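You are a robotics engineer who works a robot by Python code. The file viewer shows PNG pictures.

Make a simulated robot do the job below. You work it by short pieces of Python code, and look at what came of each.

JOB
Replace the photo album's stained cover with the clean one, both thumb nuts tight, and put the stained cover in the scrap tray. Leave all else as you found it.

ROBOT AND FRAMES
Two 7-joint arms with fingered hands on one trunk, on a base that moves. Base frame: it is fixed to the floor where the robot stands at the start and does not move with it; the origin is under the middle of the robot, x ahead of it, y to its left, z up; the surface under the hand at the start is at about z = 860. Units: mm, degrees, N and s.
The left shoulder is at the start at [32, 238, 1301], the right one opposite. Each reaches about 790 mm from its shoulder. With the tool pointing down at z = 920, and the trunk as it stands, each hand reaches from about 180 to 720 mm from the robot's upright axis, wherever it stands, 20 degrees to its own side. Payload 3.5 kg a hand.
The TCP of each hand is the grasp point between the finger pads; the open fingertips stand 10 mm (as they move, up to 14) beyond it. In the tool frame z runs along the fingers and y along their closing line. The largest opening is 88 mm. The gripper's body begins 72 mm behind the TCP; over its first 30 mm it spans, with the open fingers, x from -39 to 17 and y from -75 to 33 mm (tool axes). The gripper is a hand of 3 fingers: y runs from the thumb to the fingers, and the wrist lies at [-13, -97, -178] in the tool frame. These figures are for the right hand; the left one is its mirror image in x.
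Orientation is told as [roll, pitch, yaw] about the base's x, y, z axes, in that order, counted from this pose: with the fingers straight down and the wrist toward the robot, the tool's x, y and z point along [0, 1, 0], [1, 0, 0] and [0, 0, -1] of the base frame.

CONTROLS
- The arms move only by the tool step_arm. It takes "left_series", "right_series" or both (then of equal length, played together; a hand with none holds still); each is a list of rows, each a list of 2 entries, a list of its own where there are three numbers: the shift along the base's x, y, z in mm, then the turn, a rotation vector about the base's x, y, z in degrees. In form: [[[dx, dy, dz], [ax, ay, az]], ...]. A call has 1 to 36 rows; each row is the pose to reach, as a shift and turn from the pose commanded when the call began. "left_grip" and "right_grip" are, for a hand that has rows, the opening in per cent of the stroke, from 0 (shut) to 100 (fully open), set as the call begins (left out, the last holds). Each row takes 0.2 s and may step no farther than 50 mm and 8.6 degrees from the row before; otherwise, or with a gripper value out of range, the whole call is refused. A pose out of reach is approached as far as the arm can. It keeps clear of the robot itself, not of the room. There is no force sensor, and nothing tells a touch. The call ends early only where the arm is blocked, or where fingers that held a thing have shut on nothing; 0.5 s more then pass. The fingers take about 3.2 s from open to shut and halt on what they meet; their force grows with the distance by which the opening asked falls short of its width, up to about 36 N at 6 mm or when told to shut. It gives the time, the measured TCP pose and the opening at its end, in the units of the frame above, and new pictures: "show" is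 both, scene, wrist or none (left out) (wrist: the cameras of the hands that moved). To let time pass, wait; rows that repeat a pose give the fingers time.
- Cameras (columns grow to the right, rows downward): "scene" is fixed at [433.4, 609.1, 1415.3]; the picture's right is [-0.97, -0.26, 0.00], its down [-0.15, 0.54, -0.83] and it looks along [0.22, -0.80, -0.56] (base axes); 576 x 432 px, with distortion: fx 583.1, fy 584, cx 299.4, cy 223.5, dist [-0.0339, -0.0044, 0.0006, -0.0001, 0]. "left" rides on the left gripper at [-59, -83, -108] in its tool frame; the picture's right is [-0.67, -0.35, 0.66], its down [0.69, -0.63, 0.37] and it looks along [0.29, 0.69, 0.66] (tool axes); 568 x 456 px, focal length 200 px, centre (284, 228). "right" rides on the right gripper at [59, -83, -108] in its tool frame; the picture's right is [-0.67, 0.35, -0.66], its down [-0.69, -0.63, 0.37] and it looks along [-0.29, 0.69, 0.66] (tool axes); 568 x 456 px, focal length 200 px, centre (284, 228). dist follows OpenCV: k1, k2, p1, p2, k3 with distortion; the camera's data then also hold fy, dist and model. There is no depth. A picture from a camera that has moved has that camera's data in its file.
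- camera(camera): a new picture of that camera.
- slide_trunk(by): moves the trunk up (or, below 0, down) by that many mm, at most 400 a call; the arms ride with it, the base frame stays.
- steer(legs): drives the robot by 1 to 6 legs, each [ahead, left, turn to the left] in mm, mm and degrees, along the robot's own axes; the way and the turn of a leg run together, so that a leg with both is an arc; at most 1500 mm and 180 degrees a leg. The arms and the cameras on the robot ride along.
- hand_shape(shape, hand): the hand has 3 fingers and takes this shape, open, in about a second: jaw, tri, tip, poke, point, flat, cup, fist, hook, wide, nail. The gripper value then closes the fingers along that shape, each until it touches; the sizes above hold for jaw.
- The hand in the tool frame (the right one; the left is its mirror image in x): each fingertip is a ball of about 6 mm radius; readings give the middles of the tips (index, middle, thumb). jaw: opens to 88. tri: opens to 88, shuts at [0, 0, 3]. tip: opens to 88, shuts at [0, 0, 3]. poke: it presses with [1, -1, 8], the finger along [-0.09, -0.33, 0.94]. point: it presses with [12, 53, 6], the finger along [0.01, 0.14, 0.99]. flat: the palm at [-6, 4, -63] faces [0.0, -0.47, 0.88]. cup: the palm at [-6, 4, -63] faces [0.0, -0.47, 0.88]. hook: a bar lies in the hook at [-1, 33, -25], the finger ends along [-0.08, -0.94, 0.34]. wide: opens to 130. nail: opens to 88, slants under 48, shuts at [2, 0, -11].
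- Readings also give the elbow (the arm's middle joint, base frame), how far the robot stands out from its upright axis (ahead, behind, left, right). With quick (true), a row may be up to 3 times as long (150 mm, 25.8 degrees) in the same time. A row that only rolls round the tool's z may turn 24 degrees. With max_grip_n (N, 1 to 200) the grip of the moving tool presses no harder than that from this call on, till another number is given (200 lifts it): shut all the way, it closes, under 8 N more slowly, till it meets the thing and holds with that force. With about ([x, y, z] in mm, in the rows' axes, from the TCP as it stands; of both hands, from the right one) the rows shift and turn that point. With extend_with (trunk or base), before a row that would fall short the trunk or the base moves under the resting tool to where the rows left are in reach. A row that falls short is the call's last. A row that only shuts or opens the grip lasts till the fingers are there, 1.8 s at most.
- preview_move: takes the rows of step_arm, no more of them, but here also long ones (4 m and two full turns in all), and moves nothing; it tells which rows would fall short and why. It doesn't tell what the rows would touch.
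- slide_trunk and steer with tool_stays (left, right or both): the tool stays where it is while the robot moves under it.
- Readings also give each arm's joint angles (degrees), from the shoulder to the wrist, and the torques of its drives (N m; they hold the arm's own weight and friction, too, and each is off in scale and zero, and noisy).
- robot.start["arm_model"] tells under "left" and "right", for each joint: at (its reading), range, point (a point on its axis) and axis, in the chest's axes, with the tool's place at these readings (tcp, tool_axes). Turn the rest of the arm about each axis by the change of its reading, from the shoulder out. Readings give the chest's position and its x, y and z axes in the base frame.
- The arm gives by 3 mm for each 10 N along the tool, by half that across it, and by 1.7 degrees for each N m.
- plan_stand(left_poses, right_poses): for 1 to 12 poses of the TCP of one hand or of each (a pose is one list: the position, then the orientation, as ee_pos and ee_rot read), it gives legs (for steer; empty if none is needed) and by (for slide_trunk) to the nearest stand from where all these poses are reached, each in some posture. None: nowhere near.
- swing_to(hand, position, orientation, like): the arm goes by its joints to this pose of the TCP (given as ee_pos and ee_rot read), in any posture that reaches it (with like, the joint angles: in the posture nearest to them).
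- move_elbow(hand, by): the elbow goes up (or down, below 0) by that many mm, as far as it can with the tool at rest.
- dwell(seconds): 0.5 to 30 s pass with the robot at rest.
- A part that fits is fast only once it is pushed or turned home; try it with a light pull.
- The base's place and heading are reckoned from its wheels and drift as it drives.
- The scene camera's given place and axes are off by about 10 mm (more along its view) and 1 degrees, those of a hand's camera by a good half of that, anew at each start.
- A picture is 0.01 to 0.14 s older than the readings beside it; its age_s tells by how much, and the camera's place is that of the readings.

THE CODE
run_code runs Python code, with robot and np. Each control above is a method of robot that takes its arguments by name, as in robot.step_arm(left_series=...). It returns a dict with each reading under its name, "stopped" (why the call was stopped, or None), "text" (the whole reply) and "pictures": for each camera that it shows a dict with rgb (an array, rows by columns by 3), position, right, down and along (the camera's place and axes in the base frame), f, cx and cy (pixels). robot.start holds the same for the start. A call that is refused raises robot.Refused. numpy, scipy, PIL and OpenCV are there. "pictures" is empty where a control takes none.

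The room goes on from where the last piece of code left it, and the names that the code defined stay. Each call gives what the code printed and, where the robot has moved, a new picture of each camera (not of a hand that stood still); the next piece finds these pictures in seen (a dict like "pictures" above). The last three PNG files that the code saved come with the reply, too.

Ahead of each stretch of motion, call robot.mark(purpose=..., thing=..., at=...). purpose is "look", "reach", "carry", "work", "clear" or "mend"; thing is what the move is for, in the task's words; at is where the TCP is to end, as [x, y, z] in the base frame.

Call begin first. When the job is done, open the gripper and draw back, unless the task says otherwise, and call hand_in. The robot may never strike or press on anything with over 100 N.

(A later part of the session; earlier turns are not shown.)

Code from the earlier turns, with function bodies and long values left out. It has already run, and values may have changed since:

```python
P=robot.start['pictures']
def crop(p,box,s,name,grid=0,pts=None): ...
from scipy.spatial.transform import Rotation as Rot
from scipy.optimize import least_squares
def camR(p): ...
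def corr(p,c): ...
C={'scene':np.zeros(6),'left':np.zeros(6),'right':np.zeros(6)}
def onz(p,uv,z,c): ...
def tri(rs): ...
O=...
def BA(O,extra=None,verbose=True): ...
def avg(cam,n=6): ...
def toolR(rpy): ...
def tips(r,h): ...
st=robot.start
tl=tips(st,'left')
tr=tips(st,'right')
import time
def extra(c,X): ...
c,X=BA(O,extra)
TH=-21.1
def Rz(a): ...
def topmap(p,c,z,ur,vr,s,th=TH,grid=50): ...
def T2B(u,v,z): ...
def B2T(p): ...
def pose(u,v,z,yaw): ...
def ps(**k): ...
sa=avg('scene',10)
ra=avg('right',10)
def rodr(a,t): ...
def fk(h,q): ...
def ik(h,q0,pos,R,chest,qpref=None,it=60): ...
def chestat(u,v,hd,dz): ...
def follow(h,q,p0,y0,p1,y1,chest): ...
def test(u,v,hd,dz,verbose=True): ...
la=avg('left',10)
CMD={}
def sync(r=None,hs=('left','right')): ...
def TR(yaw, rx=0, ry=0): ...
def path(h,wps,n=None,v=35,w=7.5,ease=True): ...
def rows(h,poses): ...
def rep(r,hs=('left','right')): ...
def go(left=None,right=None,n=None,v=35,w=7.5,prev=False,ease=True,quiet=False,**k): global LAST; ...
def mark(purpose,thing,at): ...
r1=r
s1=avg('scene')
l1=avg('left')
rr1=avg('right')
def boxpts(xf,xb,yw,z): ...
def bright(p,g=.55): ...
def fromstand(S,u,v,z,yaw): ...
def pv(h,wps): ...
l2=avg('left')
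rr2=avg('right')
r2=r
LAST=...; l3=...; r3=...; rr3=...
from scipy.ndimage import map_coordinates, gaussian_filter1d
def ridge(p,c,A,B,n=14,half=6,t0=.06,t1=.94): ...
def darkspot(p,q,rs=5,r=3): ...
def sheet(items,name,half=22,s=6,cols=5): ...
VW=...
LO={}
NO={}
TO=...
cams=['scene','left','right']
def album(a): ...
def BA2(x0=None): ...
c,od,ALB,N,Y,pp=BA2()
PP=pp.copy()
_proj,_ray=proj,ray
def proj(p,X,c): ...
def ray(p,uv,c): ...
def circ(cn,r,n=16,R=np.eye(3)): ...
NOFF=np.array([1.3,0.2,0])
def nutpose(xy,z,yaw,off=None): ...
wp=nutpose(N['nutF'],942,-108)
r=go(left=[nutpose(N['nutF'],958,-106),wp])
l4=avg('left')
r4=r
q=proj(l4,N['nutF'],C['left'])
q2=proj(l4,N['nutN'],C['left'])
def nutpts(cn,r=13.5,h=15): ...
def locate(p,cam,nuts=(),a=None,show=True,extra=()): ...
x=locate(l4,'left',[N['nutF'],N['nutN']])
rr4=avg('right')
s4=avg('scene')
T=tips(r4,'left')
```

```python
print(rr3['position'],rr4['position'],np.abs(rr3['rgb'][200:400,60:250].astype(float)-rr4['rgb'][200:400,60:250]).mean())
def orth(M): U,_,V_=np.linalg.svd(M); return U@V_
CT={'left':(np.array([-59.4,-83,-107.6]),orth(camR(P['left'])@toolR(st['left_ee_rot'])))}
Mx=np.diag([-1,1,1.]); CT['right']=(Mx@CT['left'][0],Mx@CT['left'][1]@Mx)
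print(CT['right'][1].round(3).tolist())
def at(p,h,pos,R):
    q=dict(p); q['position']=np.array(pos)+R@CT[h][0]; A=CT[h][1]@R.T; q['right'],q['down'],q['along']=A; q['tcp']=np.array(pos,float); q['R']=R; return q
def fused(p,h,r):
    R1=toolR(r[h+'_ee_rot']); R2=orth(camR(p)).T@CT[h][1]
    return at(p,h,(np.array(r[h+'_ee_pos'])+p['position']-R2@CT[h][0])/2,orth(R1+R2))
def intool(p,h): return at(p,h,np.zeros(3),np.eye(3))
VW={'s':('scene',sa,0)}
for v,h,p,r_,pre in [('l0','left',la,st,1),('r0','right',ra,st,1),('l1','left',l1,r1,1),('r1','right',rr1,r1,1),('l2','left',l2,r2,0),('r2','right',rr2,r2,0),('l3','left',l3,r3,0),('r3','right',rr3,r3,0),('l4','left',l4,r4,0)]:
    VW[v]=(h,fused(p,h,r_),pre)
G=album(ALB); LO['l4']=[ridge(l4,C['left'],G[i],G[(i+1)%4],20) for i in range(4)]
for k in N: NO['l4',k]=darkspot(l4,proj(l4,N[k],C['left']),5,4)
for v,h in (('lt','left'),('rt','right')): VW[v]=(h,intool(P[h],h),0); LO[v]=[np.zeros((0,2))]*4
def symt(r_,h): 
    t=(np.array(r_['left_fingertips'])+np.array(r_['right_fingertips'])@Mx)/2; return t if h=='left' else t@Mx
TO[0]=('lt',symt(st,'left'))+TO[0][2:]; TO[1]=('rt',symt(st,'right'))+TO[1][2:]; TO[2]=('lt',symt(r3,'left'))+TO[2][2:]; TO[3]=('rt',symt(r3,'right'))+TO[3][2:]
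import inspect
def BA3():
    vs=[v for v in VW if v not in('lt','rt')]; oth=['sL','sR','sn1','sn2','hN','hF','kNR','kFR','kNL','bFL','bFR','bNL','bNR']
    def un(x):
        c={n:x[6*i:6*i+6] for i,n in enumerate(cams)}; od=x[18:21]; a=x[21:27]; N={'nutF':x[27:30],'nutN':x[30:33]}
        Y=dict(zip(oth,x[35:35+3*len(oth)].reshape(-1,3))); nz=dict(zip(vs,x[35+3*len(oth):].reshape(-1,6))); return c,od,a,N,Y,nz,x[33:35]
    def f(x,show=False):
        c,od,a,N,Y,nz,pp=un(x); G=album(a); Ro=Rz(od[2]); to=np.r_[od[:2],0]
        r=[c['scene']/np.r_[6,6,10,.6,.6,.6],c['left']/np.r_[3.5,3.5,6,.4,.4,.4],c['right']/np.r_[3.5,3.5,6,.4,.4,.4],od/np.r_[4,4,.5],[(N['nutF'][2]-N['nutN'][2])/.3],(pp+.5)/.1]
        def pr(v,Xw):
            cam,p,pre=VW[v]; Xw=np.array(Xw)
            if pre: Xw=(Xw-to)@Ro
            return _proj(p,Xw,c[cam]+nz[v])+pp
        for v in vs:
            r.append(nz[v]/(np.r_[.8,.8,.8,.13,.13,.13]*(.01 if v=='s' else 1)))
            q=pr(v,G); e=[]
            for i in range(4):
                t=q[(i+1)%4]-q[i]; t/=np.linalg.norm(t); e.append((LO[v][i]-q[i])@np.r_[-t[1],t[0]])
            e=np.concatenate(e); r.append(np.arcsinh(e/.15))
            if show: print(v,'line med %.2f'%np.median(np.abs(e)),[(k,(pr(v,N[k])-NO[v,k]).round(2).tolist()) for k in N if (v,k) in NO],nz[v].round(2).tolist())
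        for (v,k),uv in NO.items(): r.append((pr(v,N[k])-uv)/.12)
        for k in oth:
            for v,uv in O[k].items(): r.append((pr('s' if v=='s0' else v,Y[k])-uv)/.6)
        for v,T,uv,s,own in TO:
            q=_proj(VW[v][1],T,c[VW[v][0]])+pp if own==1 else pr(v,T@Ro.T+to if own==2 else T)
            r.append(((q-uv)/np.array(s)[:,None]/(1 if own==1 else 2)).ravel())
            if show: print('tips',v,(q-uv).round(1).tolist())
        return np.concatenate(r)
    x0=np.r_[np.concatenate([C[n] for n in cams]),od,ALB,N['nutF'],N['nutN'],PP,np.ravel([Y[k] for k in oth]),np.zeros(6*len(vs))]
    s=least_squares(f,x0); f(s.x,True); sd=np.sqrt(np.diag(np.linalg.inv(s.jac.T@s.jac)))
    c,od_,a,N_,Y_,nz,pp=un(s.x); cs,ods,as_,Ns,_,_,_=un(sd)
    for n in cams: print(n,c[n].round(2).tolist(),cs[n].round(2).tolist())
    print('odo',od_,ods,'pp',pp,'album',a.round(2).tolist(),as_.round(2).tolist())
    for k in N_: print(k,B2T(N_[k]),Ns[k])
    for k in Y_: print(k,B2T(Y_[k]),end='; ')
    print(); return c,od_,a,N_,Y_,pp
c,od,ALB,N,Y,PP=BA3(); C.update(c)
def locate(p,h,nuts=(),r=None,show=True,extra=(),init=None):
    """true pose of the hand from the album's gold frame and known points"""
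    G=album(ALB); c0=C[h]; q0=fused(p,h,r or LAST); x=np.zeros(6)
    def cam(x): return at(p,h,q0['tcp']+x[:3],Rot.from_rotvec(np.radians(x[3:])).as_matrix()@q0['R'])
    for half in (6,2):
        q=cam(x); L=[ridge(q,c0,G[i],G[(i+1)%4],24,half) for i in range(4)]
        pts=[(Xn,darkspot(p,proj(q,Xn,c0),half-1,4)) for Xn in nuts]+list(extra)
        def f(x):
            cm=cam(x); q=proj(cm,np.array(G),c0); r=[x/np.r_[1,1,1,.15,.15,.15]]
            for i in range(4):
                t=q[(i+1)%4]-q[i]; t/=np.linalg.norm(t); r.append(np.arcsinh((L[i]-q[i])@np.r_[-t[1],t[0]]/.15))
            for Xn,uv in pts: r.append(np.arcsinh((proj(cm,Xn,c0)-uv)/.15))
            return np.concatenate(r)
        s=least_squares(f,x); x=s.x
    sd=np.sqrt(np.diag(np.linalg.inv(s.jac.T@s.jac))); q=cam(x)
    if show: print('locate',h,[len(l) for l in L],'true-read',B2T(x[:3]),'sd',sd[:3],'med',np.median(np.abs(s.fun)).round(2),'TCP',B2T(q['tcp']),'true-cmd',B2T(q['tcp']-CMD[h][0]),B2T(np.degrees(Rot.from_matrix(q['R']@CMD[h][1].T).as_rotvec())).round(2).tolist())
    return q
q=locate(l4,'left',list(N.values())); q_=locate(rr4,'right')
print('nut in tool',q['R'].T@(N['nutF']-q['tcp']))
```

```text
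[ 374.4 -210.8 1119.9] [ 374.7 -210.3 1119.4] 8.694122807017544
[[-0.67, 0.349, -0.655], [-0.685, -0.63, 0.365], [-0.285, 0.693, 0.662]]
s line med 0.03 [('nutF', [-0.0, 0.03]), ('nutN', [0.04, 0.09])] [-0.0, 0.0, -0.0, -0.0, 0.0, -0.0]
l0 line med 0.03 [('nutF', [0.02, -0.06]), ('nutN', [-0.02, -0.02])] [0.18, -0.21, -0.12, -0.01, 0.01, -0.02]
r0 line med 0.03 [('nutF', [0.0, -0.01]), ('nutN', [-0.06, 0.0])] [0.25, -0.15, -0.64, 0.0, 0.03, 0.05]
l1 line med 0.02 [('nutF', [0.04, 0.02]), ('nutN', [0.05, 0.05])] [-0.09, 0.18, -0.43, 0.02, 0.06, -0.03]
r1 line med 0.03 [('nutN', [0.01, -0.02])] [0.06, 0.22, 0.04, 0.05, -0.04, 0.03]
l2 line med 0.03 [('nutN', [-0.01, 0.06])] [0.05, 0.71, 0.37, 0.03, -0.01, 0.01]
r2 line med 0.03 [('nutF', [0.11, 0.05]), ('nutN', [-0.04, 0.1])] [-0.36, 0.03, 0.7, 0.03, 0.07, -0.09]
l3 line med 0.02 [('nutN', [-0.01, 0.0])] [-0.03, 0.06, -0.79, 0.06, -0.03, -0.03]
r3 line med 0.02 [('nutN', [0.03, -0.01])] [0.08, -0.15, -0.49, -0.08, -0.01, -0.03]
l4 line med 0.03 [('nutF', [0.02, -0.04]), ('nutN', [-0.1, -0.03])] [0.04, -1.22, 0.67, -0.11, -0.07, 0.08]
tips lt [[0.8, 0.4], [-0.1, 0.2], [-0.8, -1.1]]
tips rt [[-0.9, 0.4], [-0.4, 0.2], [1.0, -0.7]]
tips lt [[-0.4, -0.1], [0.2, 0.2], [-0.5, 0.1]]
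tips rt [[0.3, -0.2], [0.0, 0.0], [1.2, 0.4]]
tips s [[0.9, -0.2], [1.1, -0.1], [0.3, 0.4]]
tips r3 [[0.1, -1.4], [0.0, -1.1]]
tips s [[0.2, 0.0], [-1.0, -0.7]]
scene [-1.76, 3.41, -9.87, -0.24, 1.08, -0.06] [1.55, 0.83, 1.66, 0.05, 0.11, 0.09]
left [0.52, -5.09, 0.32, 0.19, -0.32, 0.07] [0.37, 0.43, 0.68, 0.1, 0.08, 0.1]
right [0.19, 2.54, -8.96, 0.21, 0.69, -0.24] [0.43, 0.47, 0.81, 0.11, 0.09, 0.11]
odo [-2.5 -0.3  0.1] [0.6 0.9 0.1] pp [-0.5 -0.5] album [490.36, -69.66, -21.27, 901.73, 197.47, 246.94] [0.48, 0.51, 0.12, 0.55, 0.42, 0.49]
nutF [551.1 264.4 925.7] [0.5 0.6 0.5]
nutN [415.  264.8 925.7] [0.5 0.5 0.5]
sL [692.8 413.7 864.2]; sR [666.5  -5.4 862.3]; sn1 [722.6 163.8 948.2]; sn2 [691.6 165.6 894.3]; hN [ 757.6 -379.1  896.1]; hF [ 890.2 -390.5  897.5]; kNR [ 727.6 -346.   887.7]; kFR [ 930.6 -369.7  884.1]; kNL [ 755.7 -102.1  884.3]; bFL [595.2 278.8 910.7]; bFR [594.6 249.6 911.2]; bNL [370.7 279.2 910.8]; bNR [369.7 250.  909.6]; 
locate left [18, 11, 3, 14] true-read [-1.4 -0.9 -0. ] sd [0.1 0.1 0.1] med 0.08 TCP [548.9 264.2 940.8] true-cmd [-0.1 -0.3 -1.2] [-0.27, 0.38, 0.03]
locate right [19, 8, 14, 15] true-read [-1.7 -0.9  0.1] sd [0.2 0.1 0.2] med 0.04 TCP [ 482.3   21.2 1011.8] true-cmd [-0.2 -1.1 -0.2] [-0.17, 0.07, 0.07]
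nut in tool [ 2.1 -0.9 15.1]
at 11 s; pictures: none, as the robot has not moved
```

```python
wp=nutpose(N['nutF'],924.2,-108)
mark('reach','far thumb nut',wp[0])
r=go(left=[wp],n=2,left_grip=48)
r=go(left=[wp],left_grip=0,max_grip_n=20)
l5=avg('left'); q=locate(l5,'left',[N['nutN']]); print('nut in tool',q['R'].T@(N['nutF']-q['tcp']))
crop(l5,(230,210,350,330),8,'a.png',10,proj(q,np.r_[nutpts(N['nutF'],14,11),np.array(r['left_fingertips'])@q['R'].T+q['tcp']],C['left']))
```

```text
t 11.9 stopped None
  left T [552.2 264.6 922.4] rot [  -0.2   -0.3 -107.9] d [ 2.3 -0.4 -1.8] gap 41.1 tips [[-5.3, 25.5, 2.5], [9.1, 27.2, 3.1], [-0.2, -25.6, 1.9]] 
     q [79.1, 17.3, -52.2, 45.9, 142.2, -120.5, -55.6] tq [15.35, 3.52, 4.6, 3.21, 0.22, 0.32, -0.1] elb [ 303.  368. 1105.]
t 13.8 stopped None
  left T [551.9 265.  922.4] rot [  -0.1   -0.1 -108. ] d [ 2.   0.1 -1.8] gap 21.6 tips [[-4.9, 16.6, 2.6], [9.7, 14.8, 3.2], [-0.3, -17.1, 2.2]] 
     q [79.1, 17.4, -52.2, 45.9, 142.2, -120.5, -55.6] tq [15.65, 3.06, 4.84, 3.39, 0.52, 0.42, -0.13] elb [ 303.  368. 1105.]
locate left [17, 0, 2, 14] true-read [-1.7  0.4  1. ] sd [0.6 0.2 0.5] med 0.05 TCP [550.1 265.  922.9] true-cmd [ 0.2  0.  -1.3] [-0.11, 0.19, 0.08]
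nut in tool [ 1.1  0.3 -2.8]
at 14 s; pictures: scene, left, a.png
```

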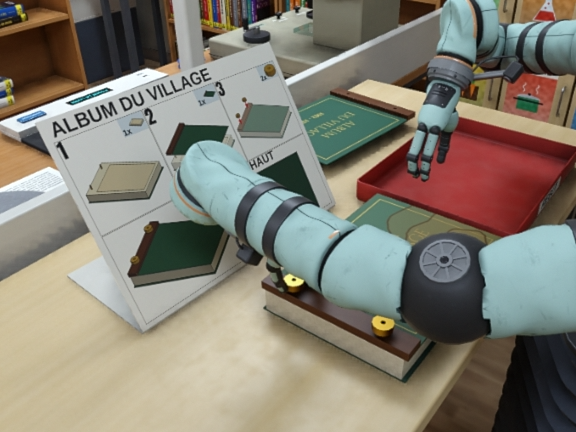

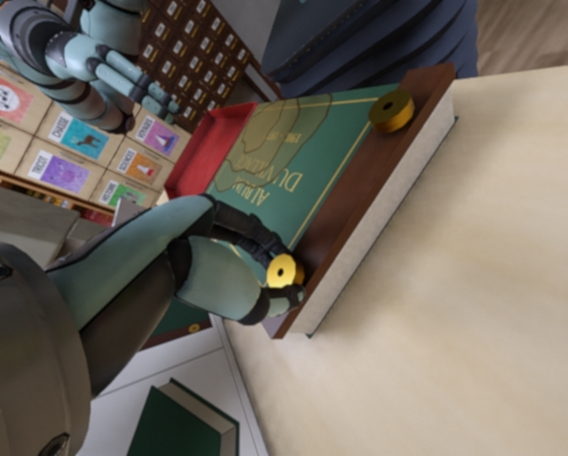

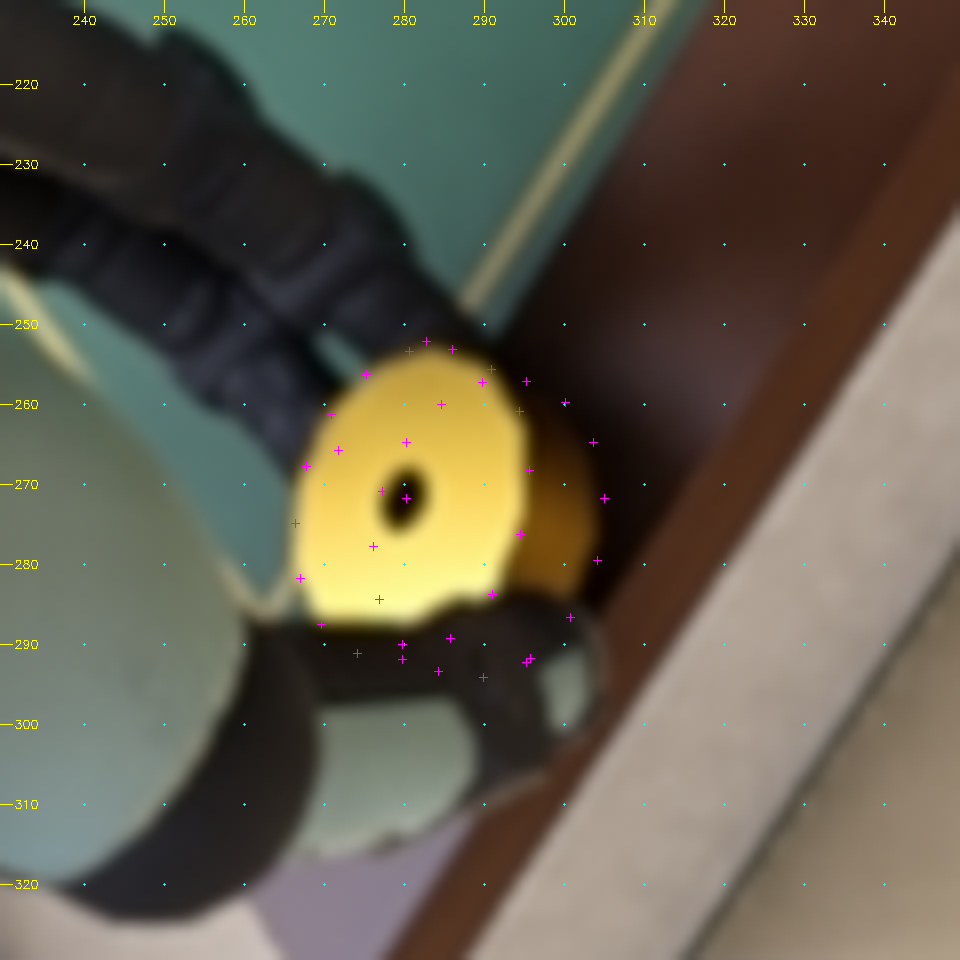

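```python
def scene_album(s=None,show=True):
    s=s or avg('scene',4); G=album(ALB); L=[ridge(s,C['scene'],G[i],G[(i+1)%4],24) for i in range(4)]
    def f(x):
        q=proj(s,np.array(album(ALB+np.r_[x,0,0,0])),C['scene']); r=[x/np.r_[10,10,3]]
        for i in range(4):
            t=q[(i+1)%4]-q[i]; t/=np.linalg.norm(t); e=(L[i]-q[i])@np.r_[-t[1],t[0]]/.2; r.append(np.sign(e)*np.sqrt(np.log1p(e*e)))
        return np.concatenate(r)
    x=least_squares(f,np.zeros(3)).x
    if show: print('scene album shift',B2T(np.r_[x[:2],0])[:2],'turn %.2f'%x[2],[len(l) for l in L])
    return x
def turn(xy,y0,y1,z0,z1,w=8,**k):
    n=int(np.ceil(abs(y1-y0)/15))
    return go(left=[nutpose(xy,z0+(z1-z0)*s,y0+(y1-y0)*s) for s in np.linspace(0,1,n+1)[1:]],w=w,**k)
def hole(p,q=(280,272)): return darkspot(p,q,4,4)
print(hole(l5))
mark('work','far thumb nut',nutpose(N['nutF'],924.2,72)[0])
r=turn(N['nutF'],-108,-83,924.2,924.2)
l6=avg('left'); print(hole(l6)); q=locate(l6,'left',[N['nutN']]); print('nut in tool',q['R'].T@(N['nutF']-q['tcp'])); scene_album()
sheet([('before',l5,(282,272),[]),('after',l6,(282,272),[])],'a.png',28,10,2)
```

```text
[280. 272.]
t 15.1 stopped None
  left T [551.7 264.7 922.6] rot [  0.2   0.  -82.9] d [ 2.   0.2 -1.6] gap 19.9 tips [[-6.1, 15.2, 3.0], [9.2, 14.6, 3.0], [-0.3, -17.1, 2.2]] 
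     q [72.1, 26.2, -50.6, 65.3, 128.5, -98.4, -38.7] tq [14.54, 3.84, 5.71, 2.98, 0.04, 0.28, -0.18] elb [ 266.  409. 1085.]
[280.1 272. ]
locate left [18, 16, 6, 14] true-read [-1.9 -0.2  0. ] sd [0.2 0.1 0.1] med 0.16 TCP [549.4 264.5 923.1] true-cmd [-0.3  0.1 -1.1] [-0.08, -0.29, -0.79]
nut in tool [ 1.6  0.3 -2.5]
scene album shift [-0.1 -0.2] turn 0.05 [0, 13, 14, 8]
at 15 s; pictures: scene, left, a.png
```

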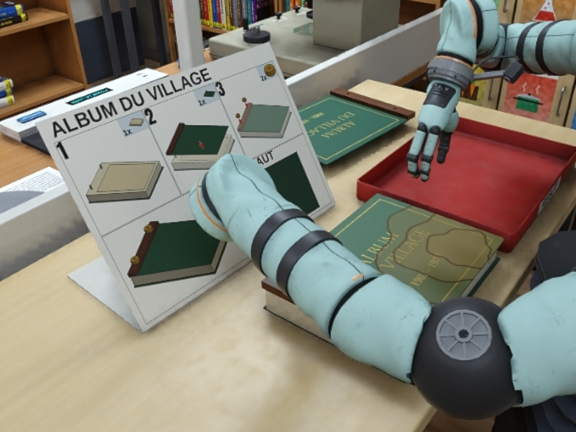

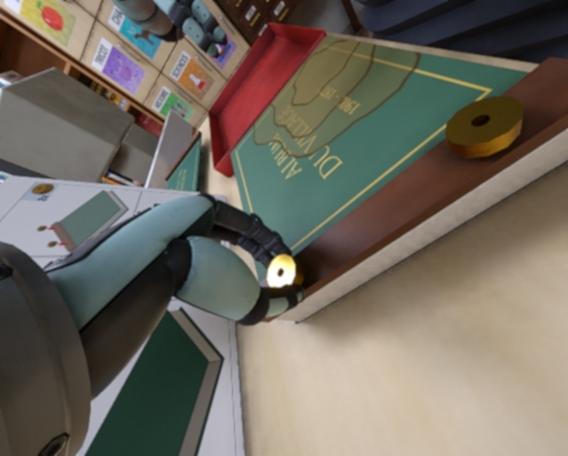

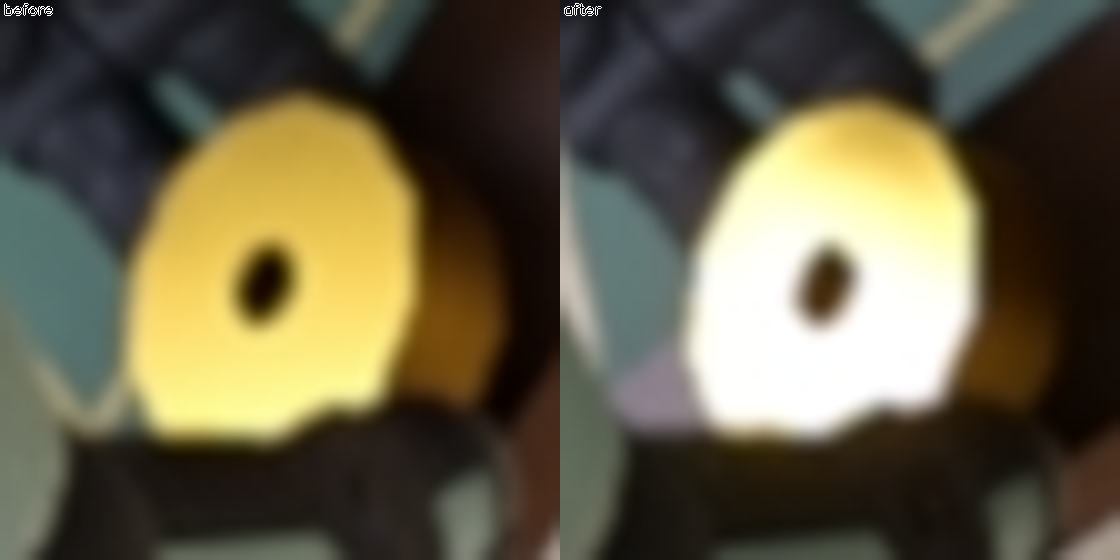

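```python
def facet(p,cn=None):
    """phase of the 12-sided rim in the tool frame (deg, mod 30)"""
    t=intool(p,'left'); cn=onz(t,hole(p),-2.8,C['left']) if cn is None else cn
    im=p['rgb'].astype(float); g=im[...,0]+im[...,1]-im[...,2]*.5; A=np.radians(np.arange(-20,205,1.5)); rs=np.arange(10.5,17,.05); e=[]
    for a in A:
        uv=proj(t,cn+np.c_[rs*np.cos(a),rs*np.sin(a),0*rs],C['left']); pr=map_coordinates(g,[uv[:,1],uv[:,0]],order=3)
        e.append(rs[np.argmax(np.abs(gaussian_filter1d(pr,6,order=1)))])
    e=np.array(e); M=np.c_[np.cos(12*A),np.sin(12*A),A*0+1,np.cos(A),np.sin(A),np.cos(2*A),np.sin(2*A)]
    k=least_squares(lambda k:M@k-e,np.r_[0,0,14,0,0,0,0],loss='soft_l1',f_scale=.1).x
    return round(np.degrees(np.arctan2(k[1],k[0]))/12%30,1),round(np.hypot(k[0],k[1]),2),round(np.median(e),2)
def nutz(p,q,xy):
    o,d=ray(q,hole(p),C['left']); t=(np.array(xy[:2])-o[:2])@d[:2]/(d[:2]@d[:2]); Xn=o+t*d
    return round(Xn[2],2),round(np.linalg.norm(Xn[:2]-xy[:2]),2)
print(facet(l5),facet(l6))
r=turn(N['nutF'],-83,70,924.2,924.8)
l7=avg('left'); print(hole(l7),facet(l7)); q=locate(l7,'left'); print('nut z',nutz(l7,q,N['nutF'])); s7=avg('scene'); scene_album(s7)
rr7=avg('right')
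sheet([('before',sa,(293,280),[]),('after',s7,(293,280),[]),('l',l7,(282,272),[])],'a.png',28,8,3)
```

```text
(np.float64(14.4), np.float64(0.18), np.float64(13.8)) (np.float64(17.9), np.float64(0.1), np.float64(13.75))
t 19.7 stopped None
  left T [553.5 263.3 923.2] rot [ 0.4 -0.1 69.7] d [ 1.3 -0.4 -1.6] gap 18.0 tips [[-3.9, 14.7, 3.6], [9.2, 14.6, 3.0], [0.1, -15.8, 1.7]] 
     q [78.6, 19.5, -67.5, 86.9, 93.7, -140.8, 166.3] tq [13.09, 3.82, 5.96, 2.26, -0.58, -0.5, -0.19] elb [ 297.  375. 1099.]
[279.5 272.6] (np.float64(9.4), np.float64(0.1), np.float64(13.65))
locate left [19, 6, 0, 0] true-read [-0.5  0.   0. ] sd [0.2 0.4 0.9] med 0.02 TCP [552.8 263.5 923.3] true-cmd [ 0.6 -0.2 -1.5] [0.22, 0.29, -0.33]
nut z (np.float64(926.16), np.float64(0.08))
scene album shift [-0.  0.] turn 0.01 [16, 10, 4, 0]
at 20 s; pictures: scene, left, a.png
```

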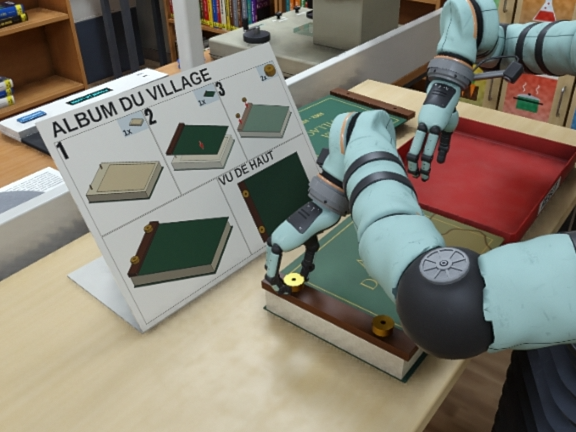

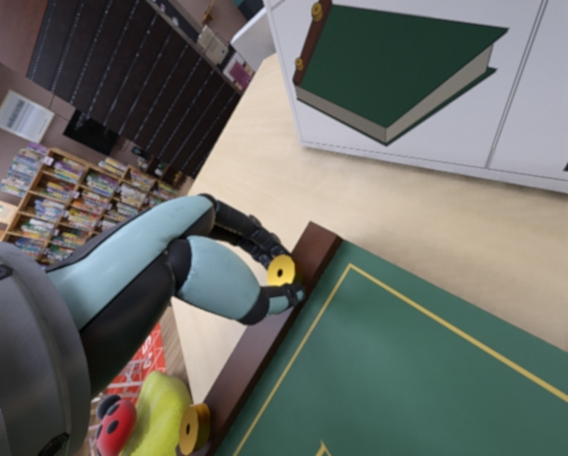

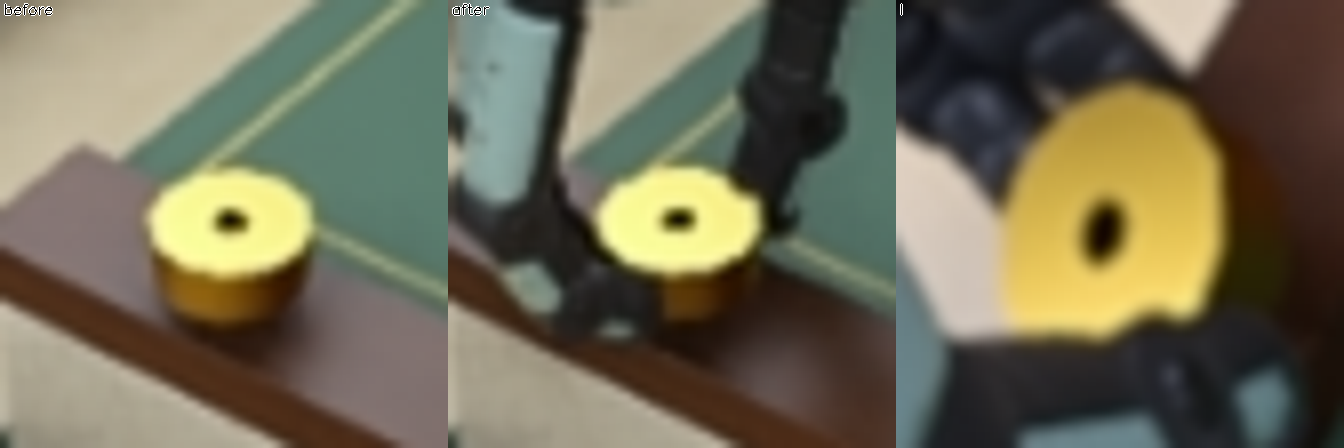

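```python
def snut(s,k):
    d=darkspot(s,NO['s',k],3,3); o,dd=ray(s,d,C['scene']); o0,d0=ray(s,NO['s',k],C['scene']); xy=N[k]
    z=lambda o,d:(o+d*((xy[:2]-o[:2])@d[:2])/(d[:2]@d[:2]))[2]
    print(k,'px shift',(d-NO['s',k]).round(2).tolist(),'rise %.2f'%(z(o,dd)-z(o0,d0)))
s7=avg('scene',12)
for s in (s1,s4,s7):
    snut(s,'nutF'); snut(s,'nutN')
crop(bright(l6),(430,80,550,175),8,'a.png'); crop(bright(l7),(230,215,330,325),8,'b.png',0,proj(intool(l7,'left'),np.array(LAST['left_fingertips']),C['left']))
```

```text
nutF px shift [0.0, -0.0] rise 0.01
nutN px shift [-0.01, -0.0] rise 0.00
nutF px shift [-0.0, 0.0] rise -0.01
nutN px shift [-0.0, 0.01] rise -0.01
nutF px shift [-0.07, -0.24] rise 0.40
nutN px shift [0.02, 0.06] rise -0.09
at 20 s; pictures: a.png, b.png
```

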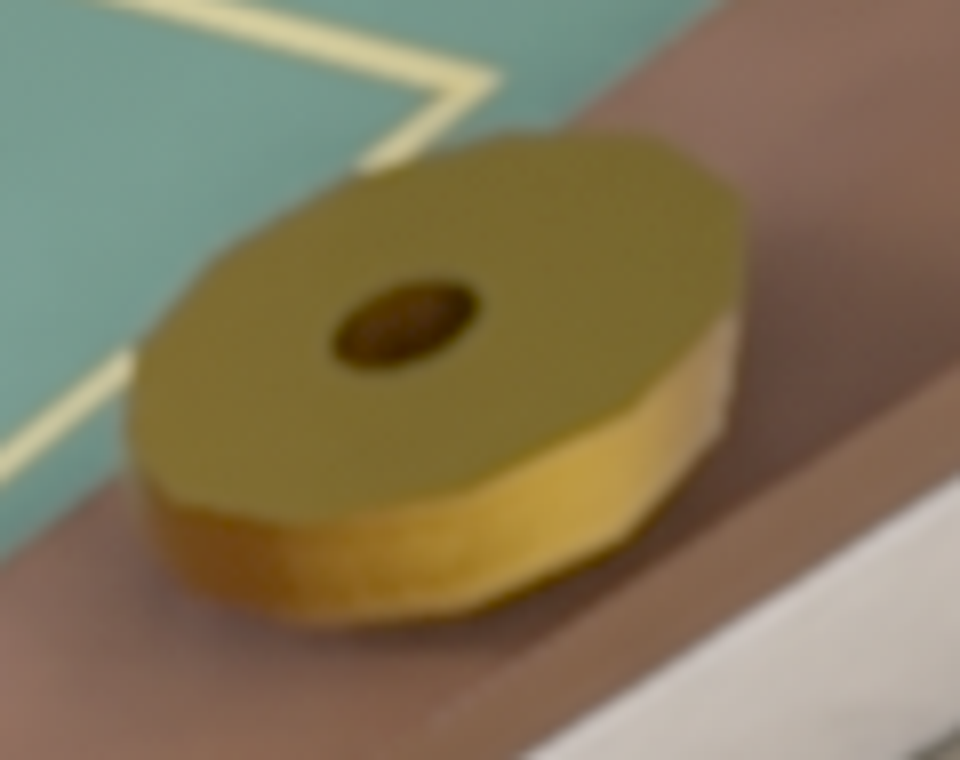

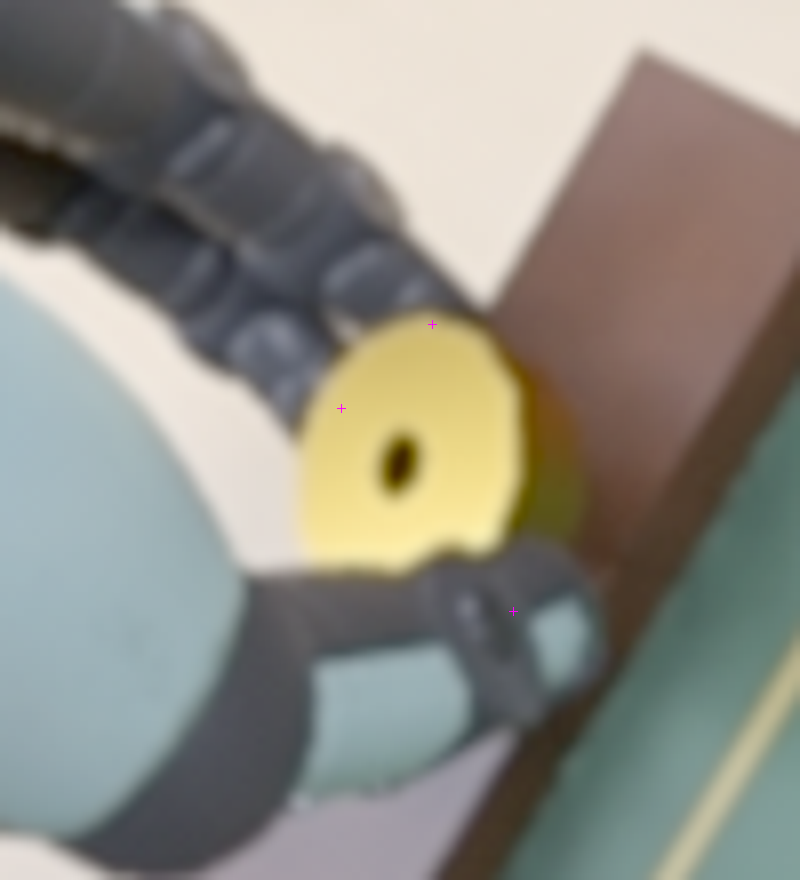

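```python
def grip(h,g,n=None,**k):
    if n: k['max_grip_n']=n
    return go(**{h:[CMD[h]],h+'_grip':g},**k)
def roll(xy,y0,y1,z0,z1,w=12,**k):
    try: return turn(xy,y0,y1,z0,z1,w=w,**k)
    except robot.Refused as e:
        print('refused',e); return turn(xy,y0,y1,z0,z1,w=8.4,**k)
mark('work','far thumb nut',nutpose(N['nutF'],926,70)[0])
grip('left',48,quiet=True)
s=avg('scene'); snut(s,'nutF')
roll(N['nutF'],70,-110,924.8,924.8)
p=avg('left',3); print(hole(p),facet(p))
grip('left',0,10)
p=avg('left',3); print(hole(p),facet(p))
r=turn(N['nutF'],-110,70,924.8,926.6)
l8=avg('left'); print(hole(l8),facet(l8)); q=locate(l8,'left'); print('nut z',nutz(l8,q,N['nutF'])); s8=avg('scene'); scene_album(s8); snut(s8,'nutF'); snut(s8,'nutN')
sheet([('before',sa,(293,280),[]),('after',s8,(293,280),[]),('l',l8,(282,272),[])],'a.png',28,8,3)
```

```text
nutF px shift [-0.07, -0.23] rise 0.40
t 24.9 stopped None
  left T [550.2 263.8 923.7] rot [   0.1   -0.3 -110.2] d [ 0.3 -1.2 -1.1] gap 41.9 tips [[-4.8, 26.6, 3.8], [9.9, 27.2, 3.6], [0.1, -28.3, 2.3]] 
     q [80.3, 17.4, -54.2, 45.2, 144.6, -121.2, -57.5] tq [16.04, 3.46, 4.47, 3.17, 0.19, 0.32, -0.1] elb [ 303.  365. 1109.]
[280.8 273.2] (np.float64(10.9), np.float64(0.14), np.float64(13.6))
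t 26.5 stopped None
  left T [550.5 264.  923.3] rot [   0.    -0.2 -110.2] d [ 0.6 -1.  -1.5] gap 20.6 tips [[-5.3, 15.0, 3.5], [9.3, 14.9, 3.3], [0.4, -16.6, 1.1]] 
     q [80.3, 17.4, -54.2, 45.2, 144.5, -121.1, -57.5] tq [15.84, 3.3, 4.83, 3.15, 0.36, 0.3, -0.1] elb [ 303.  365. 1109.]
[280.2 272.7] (np.float64(12.3), np.float64(0.14), np.float64(13.8))
t 31.7 stopped None
  left T [553.6 264.6 923.7] rot [ 0.  -0.3 70.1] d [ 1.3  0.9 -2.9] gap 18.2 tips [[-6.0, 15.3, 2.9], [8.6, 14.2, 4.2], [-0.2, -17.5, 3.3]] 
     q [81.8, 20.8, -71.7, 87.2, 94.9, -136.4, 166.7] tq [14.66, 1.03, 6.83, 2.97, -0.32, 0.05, -0.09] elb [ 301.  379. 1115.]
[281.  273.5] (np.float64(14.7), np.float64(0.07), np.float64(13.6))
locate left [19, 6, 0, 0] true-read [-1.1  0.1  0.1] sd [0.2 0.4 0.9] med 0.04 TCP [552.6 265.  923.8] true-cmd [ 0.4  1.2 -2.8] [0.33, 0.02, -0.16]
nut z (np.float64(926.27), np.float64(0.05))
scene album shift [ 0. -0.] turn 0.05 [17, 11, 3, 0]
nutF px shift [-0.01, -0.45] rise 0.76
nutN px shift [-0.02, 0.14] rise -0.23
at 32 s; pictures: scene, a.png
```

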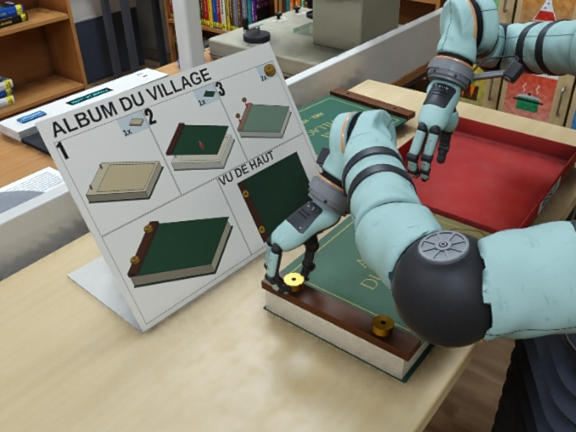

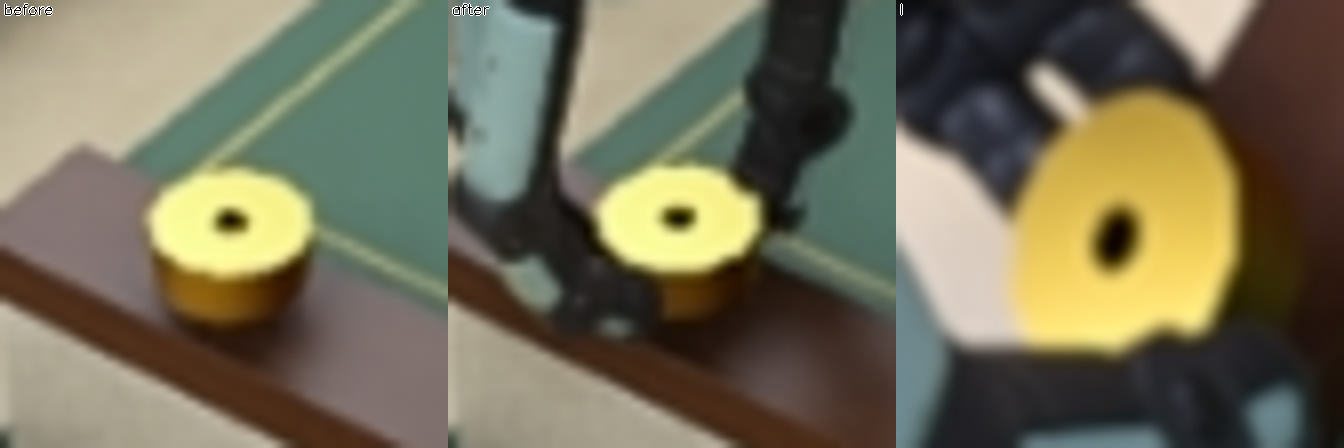

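```python
def snut(s,k,show=True):
    d=darkspot(s,NO['s',k]-[0,1],3,3); o,dd=ray(s,d,C['scene']); o0,d0=ray(s,NO['s',k],C['scene']); xy=N[k]
    z=lambda o,d:(o+d*((xy[:2]-o[:2])@d[:2])/(d[:2]@d[:2]))[2]
    if show: print(k,'px shift',(d-NO['s',k]).round(2).tolist(),'rise %.2f'%(z(o,dd)-z(o0,d0)))
    return z(o,dd)-z(o0,d0)
rise=0.8; yaw=70; turned={'nutF':358}
for i in range(3):
    grip('left',46,quiet=True)
    z=924.2+rise
    roll(N['nutF'],yaw,-115,CMD['left'][0][2],z,quiet=True)
    grip('left',0,10,quiet=True)
    r=turn(N['nutF'],-115,65,z,z+2.0); yaw=65; turned['nutF']+=180
    p=avg('left',4); q=locate(p,'left'); s=avg('scene'); print(hole(p),'nut z',nutz(p,q,N['nutF'])); scene_album(s); m=snut(s,'nutF')
    rise+=0.4; print('turned',turned,'expected',rise)
    if abs(m-rise)>0.35: break
sheet([('before',sa,(293,280),[]),('after',s,(293,280),[]),('l',p,(282,272),[])],'a.png',28,8,3)
```

```text
t 43.7 stopped None
  left T [554.1 263.3 924.9] rot [ 0.1 -0.1 64.9] d [ 1.9 -0.3 -2.1] gap 19.8 tips [[-4.3, 14.7, 2.6], [8.8, 15.9, 2.6], [1.0, -17.6, 1.8]] 
     q [82.8, 22.7, -73.4, 89.4, 91.8, -130.5, 160.0] tq [15.91, 2.39, 7.57, 2.18, -1.19, -0.48, -0.05] elb [ 299.  384. 1122.]
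locate left [18, 7, 0, 0] true-read [-1.5  0.2  0. ] sd [0.2 0.4 0.9] med 0.01 TCP [552.8 263.5 924.8] true-cmd [ 0.7 -0.2 -2.2] [0.19, 0.03, -0.23]
[279.9 273.1] nut z (np.float64(927.06), np.float64(0.13))
scene album shift [0. 0.] turn 0.08 [18, 11, 1, 0]
nutF px shift [0.01, -0.84] rise 1.44
turned {'nutF': 538} expected 1.2000000000000002
t 55.6 stopped None
  left T [553.3 264.  924.8] rot [ 0.2 -0.1 65. ] d [ 1.1  0.3 -2.6] gap 20.1 tips [[-4.9, 15.9, 3.5], [9.0, 14.9, 3.1], [-0.6, -16.9, 1.5]] 
     q [85.8, 23.7, -77.0, 89.8, 93.0, -126.7, 159.9] tq [15.47, 2.72, 7.37, 2.64, -0.72, -0.29, -0.1] elb [ 299.  389. 1136.]
locate left [18, 6, 0, 0] true-read [-0.9 -0.  -0.1] sd [0.2 0.4 0.9] med 0.01 TCP [552.6 263.8 925.2] true-cmd [ 0.4  0.2 -2.2] [0.18, 0.19, -0.11]
[280.2 272.9] nut z (np.float64(927.69), np.float64(0.17))
scene album shift [0.  0.1] turn 0.05 [18, 11, 0, 1]
nutF px shift [-0.07, -1.08] rise 1.84
turned {'nutF': 718} expected 1.6
t 67.5 stopped None
  left T [551.4 264.3 925.6] rot [ 0.3  0.  64.8] d [-0.7  0.7 -2.2] gap 20.6 tips [[-4.6, 16.1, 3.0], [10.2, 15.4, 2.4], [-1.3, -16.8, 2.1]] 
     q [85.2, 23.6, -76.5, 89.7, 92.7, -127.1, 159.7] tq [15.92, 2.64, 7.6, 2.11, -1.18, -0.37, -0.07] elb [ 300.  389. 1139.]
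locate left [18, 7, 0, 0] true-read [-0.4 -0.2 -0.1] sd [0.2 0.4 0.9] med 0.09 TCP [552.  263.8 925.7] true-cmd [-0.1  0.2 -2.1] [0.17, 0.37, -0.64]
[280.5 272.3] nut z (np.float64(928.23), np.float64(0.15))
scene album shift [0.  0.1] turn 0.03 [18, 10, 0, 0]
nutF px shift [-0.01, -1.34] rise 2.28
turned {'nutF': 898} expected 2.0
at 68 s; pictures: scene, left, a.png
```

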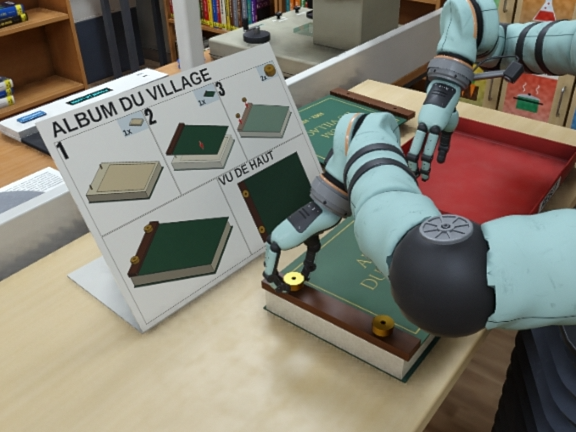

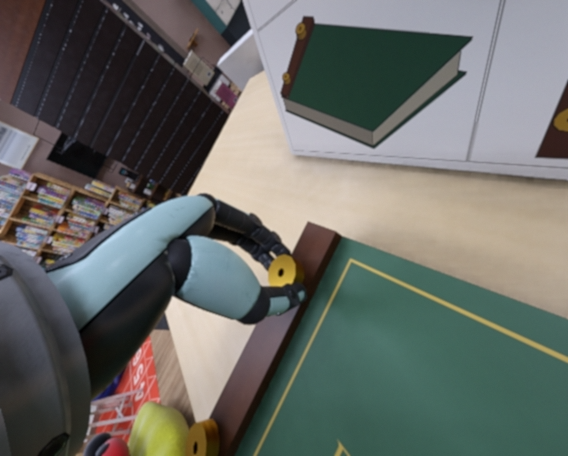

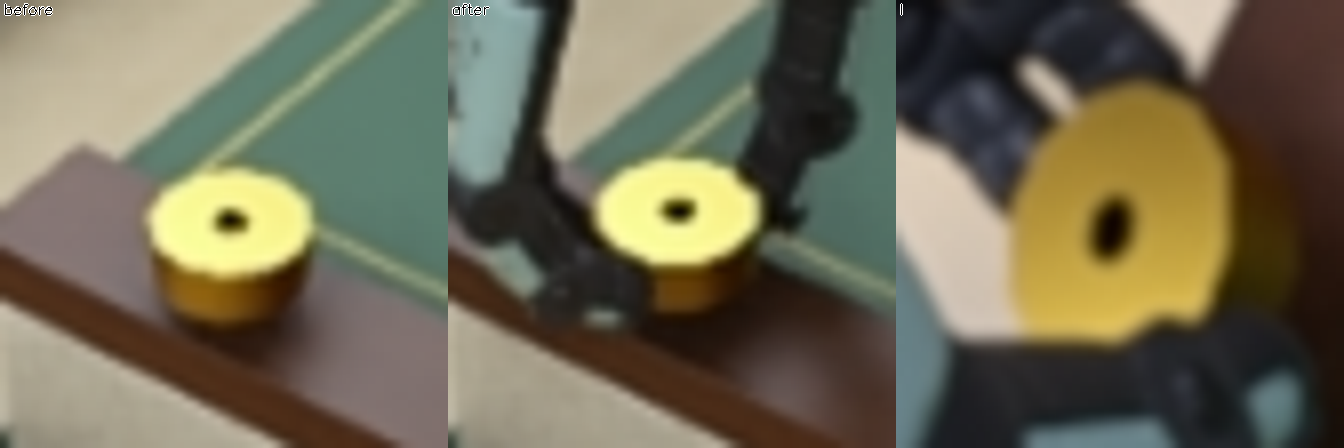

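```python
rise=2.45
for i in range(3):
    grip('left',48,quiet=True)
    z=924.2+rise
    roll(N['nutF'],yaw,-120,CMD['left'][0][2],z,w=15,quiet=True)
    grip('left',0,10,quiet=True)
    r=turn(N['nutF'],-120,65,z,z+2.2,w=10); yaw=65; turned['nutF']+=185
    p=avg('left',4); q=locate(p,'left'); s=avg('scene'); nz_=nutz(p,q,N['nutF']); print(hole(p),'nut z',nz_); a_=scene_album(s); m=snut(s,'nutF')
    rise+=0.5; print('turned',turned,'expected',rise)
    if abs((m+nz_[0]-925.7)/2-rise)>0.45 or np.abs(a_).max()>0.7: break
sheet([('before',sa,(293,280),[]),('after',s,(293,280),[]),('l',p,(282,272),[])],'a.png',28,8,3)
```

```text
t 79.1 stopped None
  left T [552.9 263.4 927.2] rot [ 0.2  0.2 65.1] d [ 0.8 -0.2 -1.7] gap 19.3 tips [[-5.0, 15.9, 3.2], [10.3, 15.9, 3.7], [0.4, -17.1, 2.4]] 
     q [81.9, 22.6, -72.0, 89.5, 91.9, -131.9, 160.1] tq [15.63, 2.63, 7.42, 2.34, -1.11, -0.41, -0.09] elb [ 297.  385. 1118.]
locate left [18, 7, 0, 0] true-read [-0.6  0.5  0.2] sd [0.2 0.4 0.9] med 0.12 TCP [552.3 263.6 927.2] true-cmd [ 0.1 -0.1 -1.7] [-0.06, 0.34, -0.35]
[280.9 272.7] nut z (np.float64(928.79), np.float64(0.21))
scene album shift [0.  0.1] turn -0.01 [17, 11, 1, 0]
nutF px shift [-0.03, -1.78] rise 3.02
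turned {'nutF': 1083} expected 2.95
t 89.8 stopped None
  left T [553.4 264.5 926.6] rot [ 0.1  0.1 65.2] d [ 1.2  0.9 -2.8] gap 20.5 tips [[-5.5, 14.7, 2.4], [9.6, 16.0, 2.8], [0.0, -18.5, 2.3]] 
     q [84.6, 23.5, -75.2, 89.8, 92.9, -128.6, 160.2] tq [14.11, 3.39, 6.62, 1.81, -0.96, -0.49, -0.18] elb [ 299.  388. 1132.]
locate left [18, 7, 0, 0] true-read [-0.7 -0.4 -0.2] sd [0.2 0.4 0.9] med 0.03 TCP [552.5 264.4 926.5] true-cmd [ 0.3  0.7 -2.8] [0.04, 0.14, 0.15]
[280.9 273. ] nut z (np.float64(928.78), np.float64(0.01))
scene album shift [0.  0.1] turn 0.03 [18, 10, 0, 0]
nutF px shift [-0.07, -1.98] rise 3.37
turned {'nutF': 1268} expected 3.45
t 100.7 stopped None
  left T [554.8 264.2 927.6] rot [ 0.1 -0.3 64.8] d [ 2.6  0.6 -2.3] gap 19.9 tips [[-5.2, 15.3, 2.9], [9.5, 15.8, 2.6], [0.1, -16.6, 2.4]] 
     q [81.2, 22.4, -71.0, 89.8, 91.4, -133.4, 160.3] tq [14.82, 3.1, 7.43, 2.09, -1.3, -0.6, -0.15] elb [ 296.  386. 1114.]
locate left [18, 6, 0, 0] true-read [-1.3 -0.4 -0.3] sd [0.2 0.4 0.9] med 0.04 TCP [552.7 264.1 927.1] true-cmd [ 0.5  0.5 -2.7] [0.37, -0.03, -0.16]
[280.8 273. ] nut z (np.float64(929.27), np.float64(0.05))
scene album shift [0. 0.] turn 0.06 [15, 11, 4, 0]
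nutF px shift [-0.07, -2.21] rise 3.76
turned {'nutF': 1453} expected 3.95
at 101 s; pictures: scene, a.png
```

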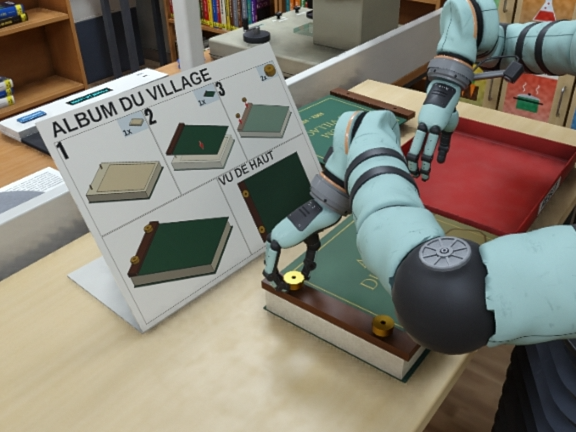

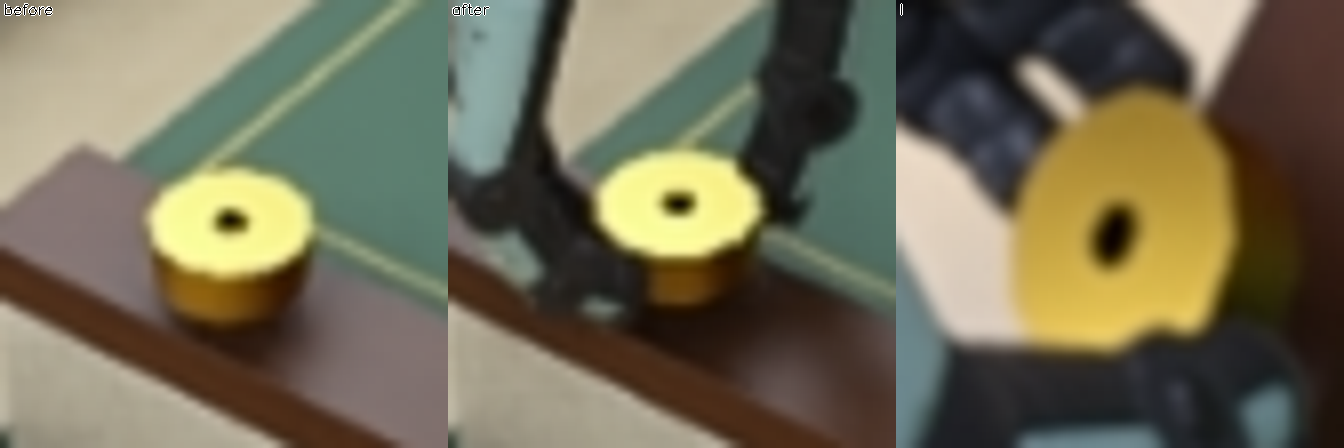

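```python
t0=time.time()
rise=3.75
for i in range(4):
    grip('left',46,quiet=True)
    m0=snut(avg('scene',4),'nutF')
    z=924.2+m0
    roll(N['nutF'],yaw,-125,CMD['left'][0][2],z,w=15,quiet=True)
    grip('left',0,10,quiet=True)
    r=turn(N['nutF'],-125,65,z,z+2.6,w=10); yaw=65; turned['nutF']+=190
    p=avg('left',4); q=locate(p,'left'); s=avg('scene'); nz_=nutz(p,q,N['nutF']); print(hole(p),'nut z',nz_); a_=scene_album(s); m=snut(s,'nutF')
    print('turned',turned,'gain',m-m0)
    if not 0.15<m-m0<0.85 or np.abs(a_).max()>0.7: break
sheet([('before',sa,(293,280),[]),('after',s,(293,280),[]),('l',p,(282,272),[])],'a.png',28,8,3)
print(time.time()-t0)
```

```text
nutF px shift [-0.07, -2.21] rise 3.76
t 111.7 stopped None
  left T [552.3 264.3 929.1] rot [ 0.4  0.  65. ] d [ 0.1  0.7 -1.5] gap 19.4 tips [[-5.7, 14.6, 3.6], [9.9, 14.8, 2.8], [-0.9, -17.2, 2.1]] 
     q [84.2, 23.4, -74.3, 89.8, 93.2, -129.9, 160.3] tq [14.09, 2.29, 6.46, 2.11, -0.6, -0.2, -0.12] elb [ 295.  385. 1128.]
locate left [18, 7, 0, 0] true-read [-0.7 -0.5 -0.3] sd [0.2 0.4 0.9] med 0.03 TCP [551.8 264.3 929.2] true-cmd [-0.3  0.7 -1.3] [0.18, 0.35, -0.23]
[279.9 272. ] nut z (np.float64(932.99), np.float64(0.15))
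scene album shift [0.  0.1] turn 0.09 [18, 11, 0, 0]
nutF px shift [-0.57, -3.21] rise 5.46
turned {'nutF': 1643} gain 1.701745612074319
28.926597118377686
at 112 s; pictures: scene, a.png
```

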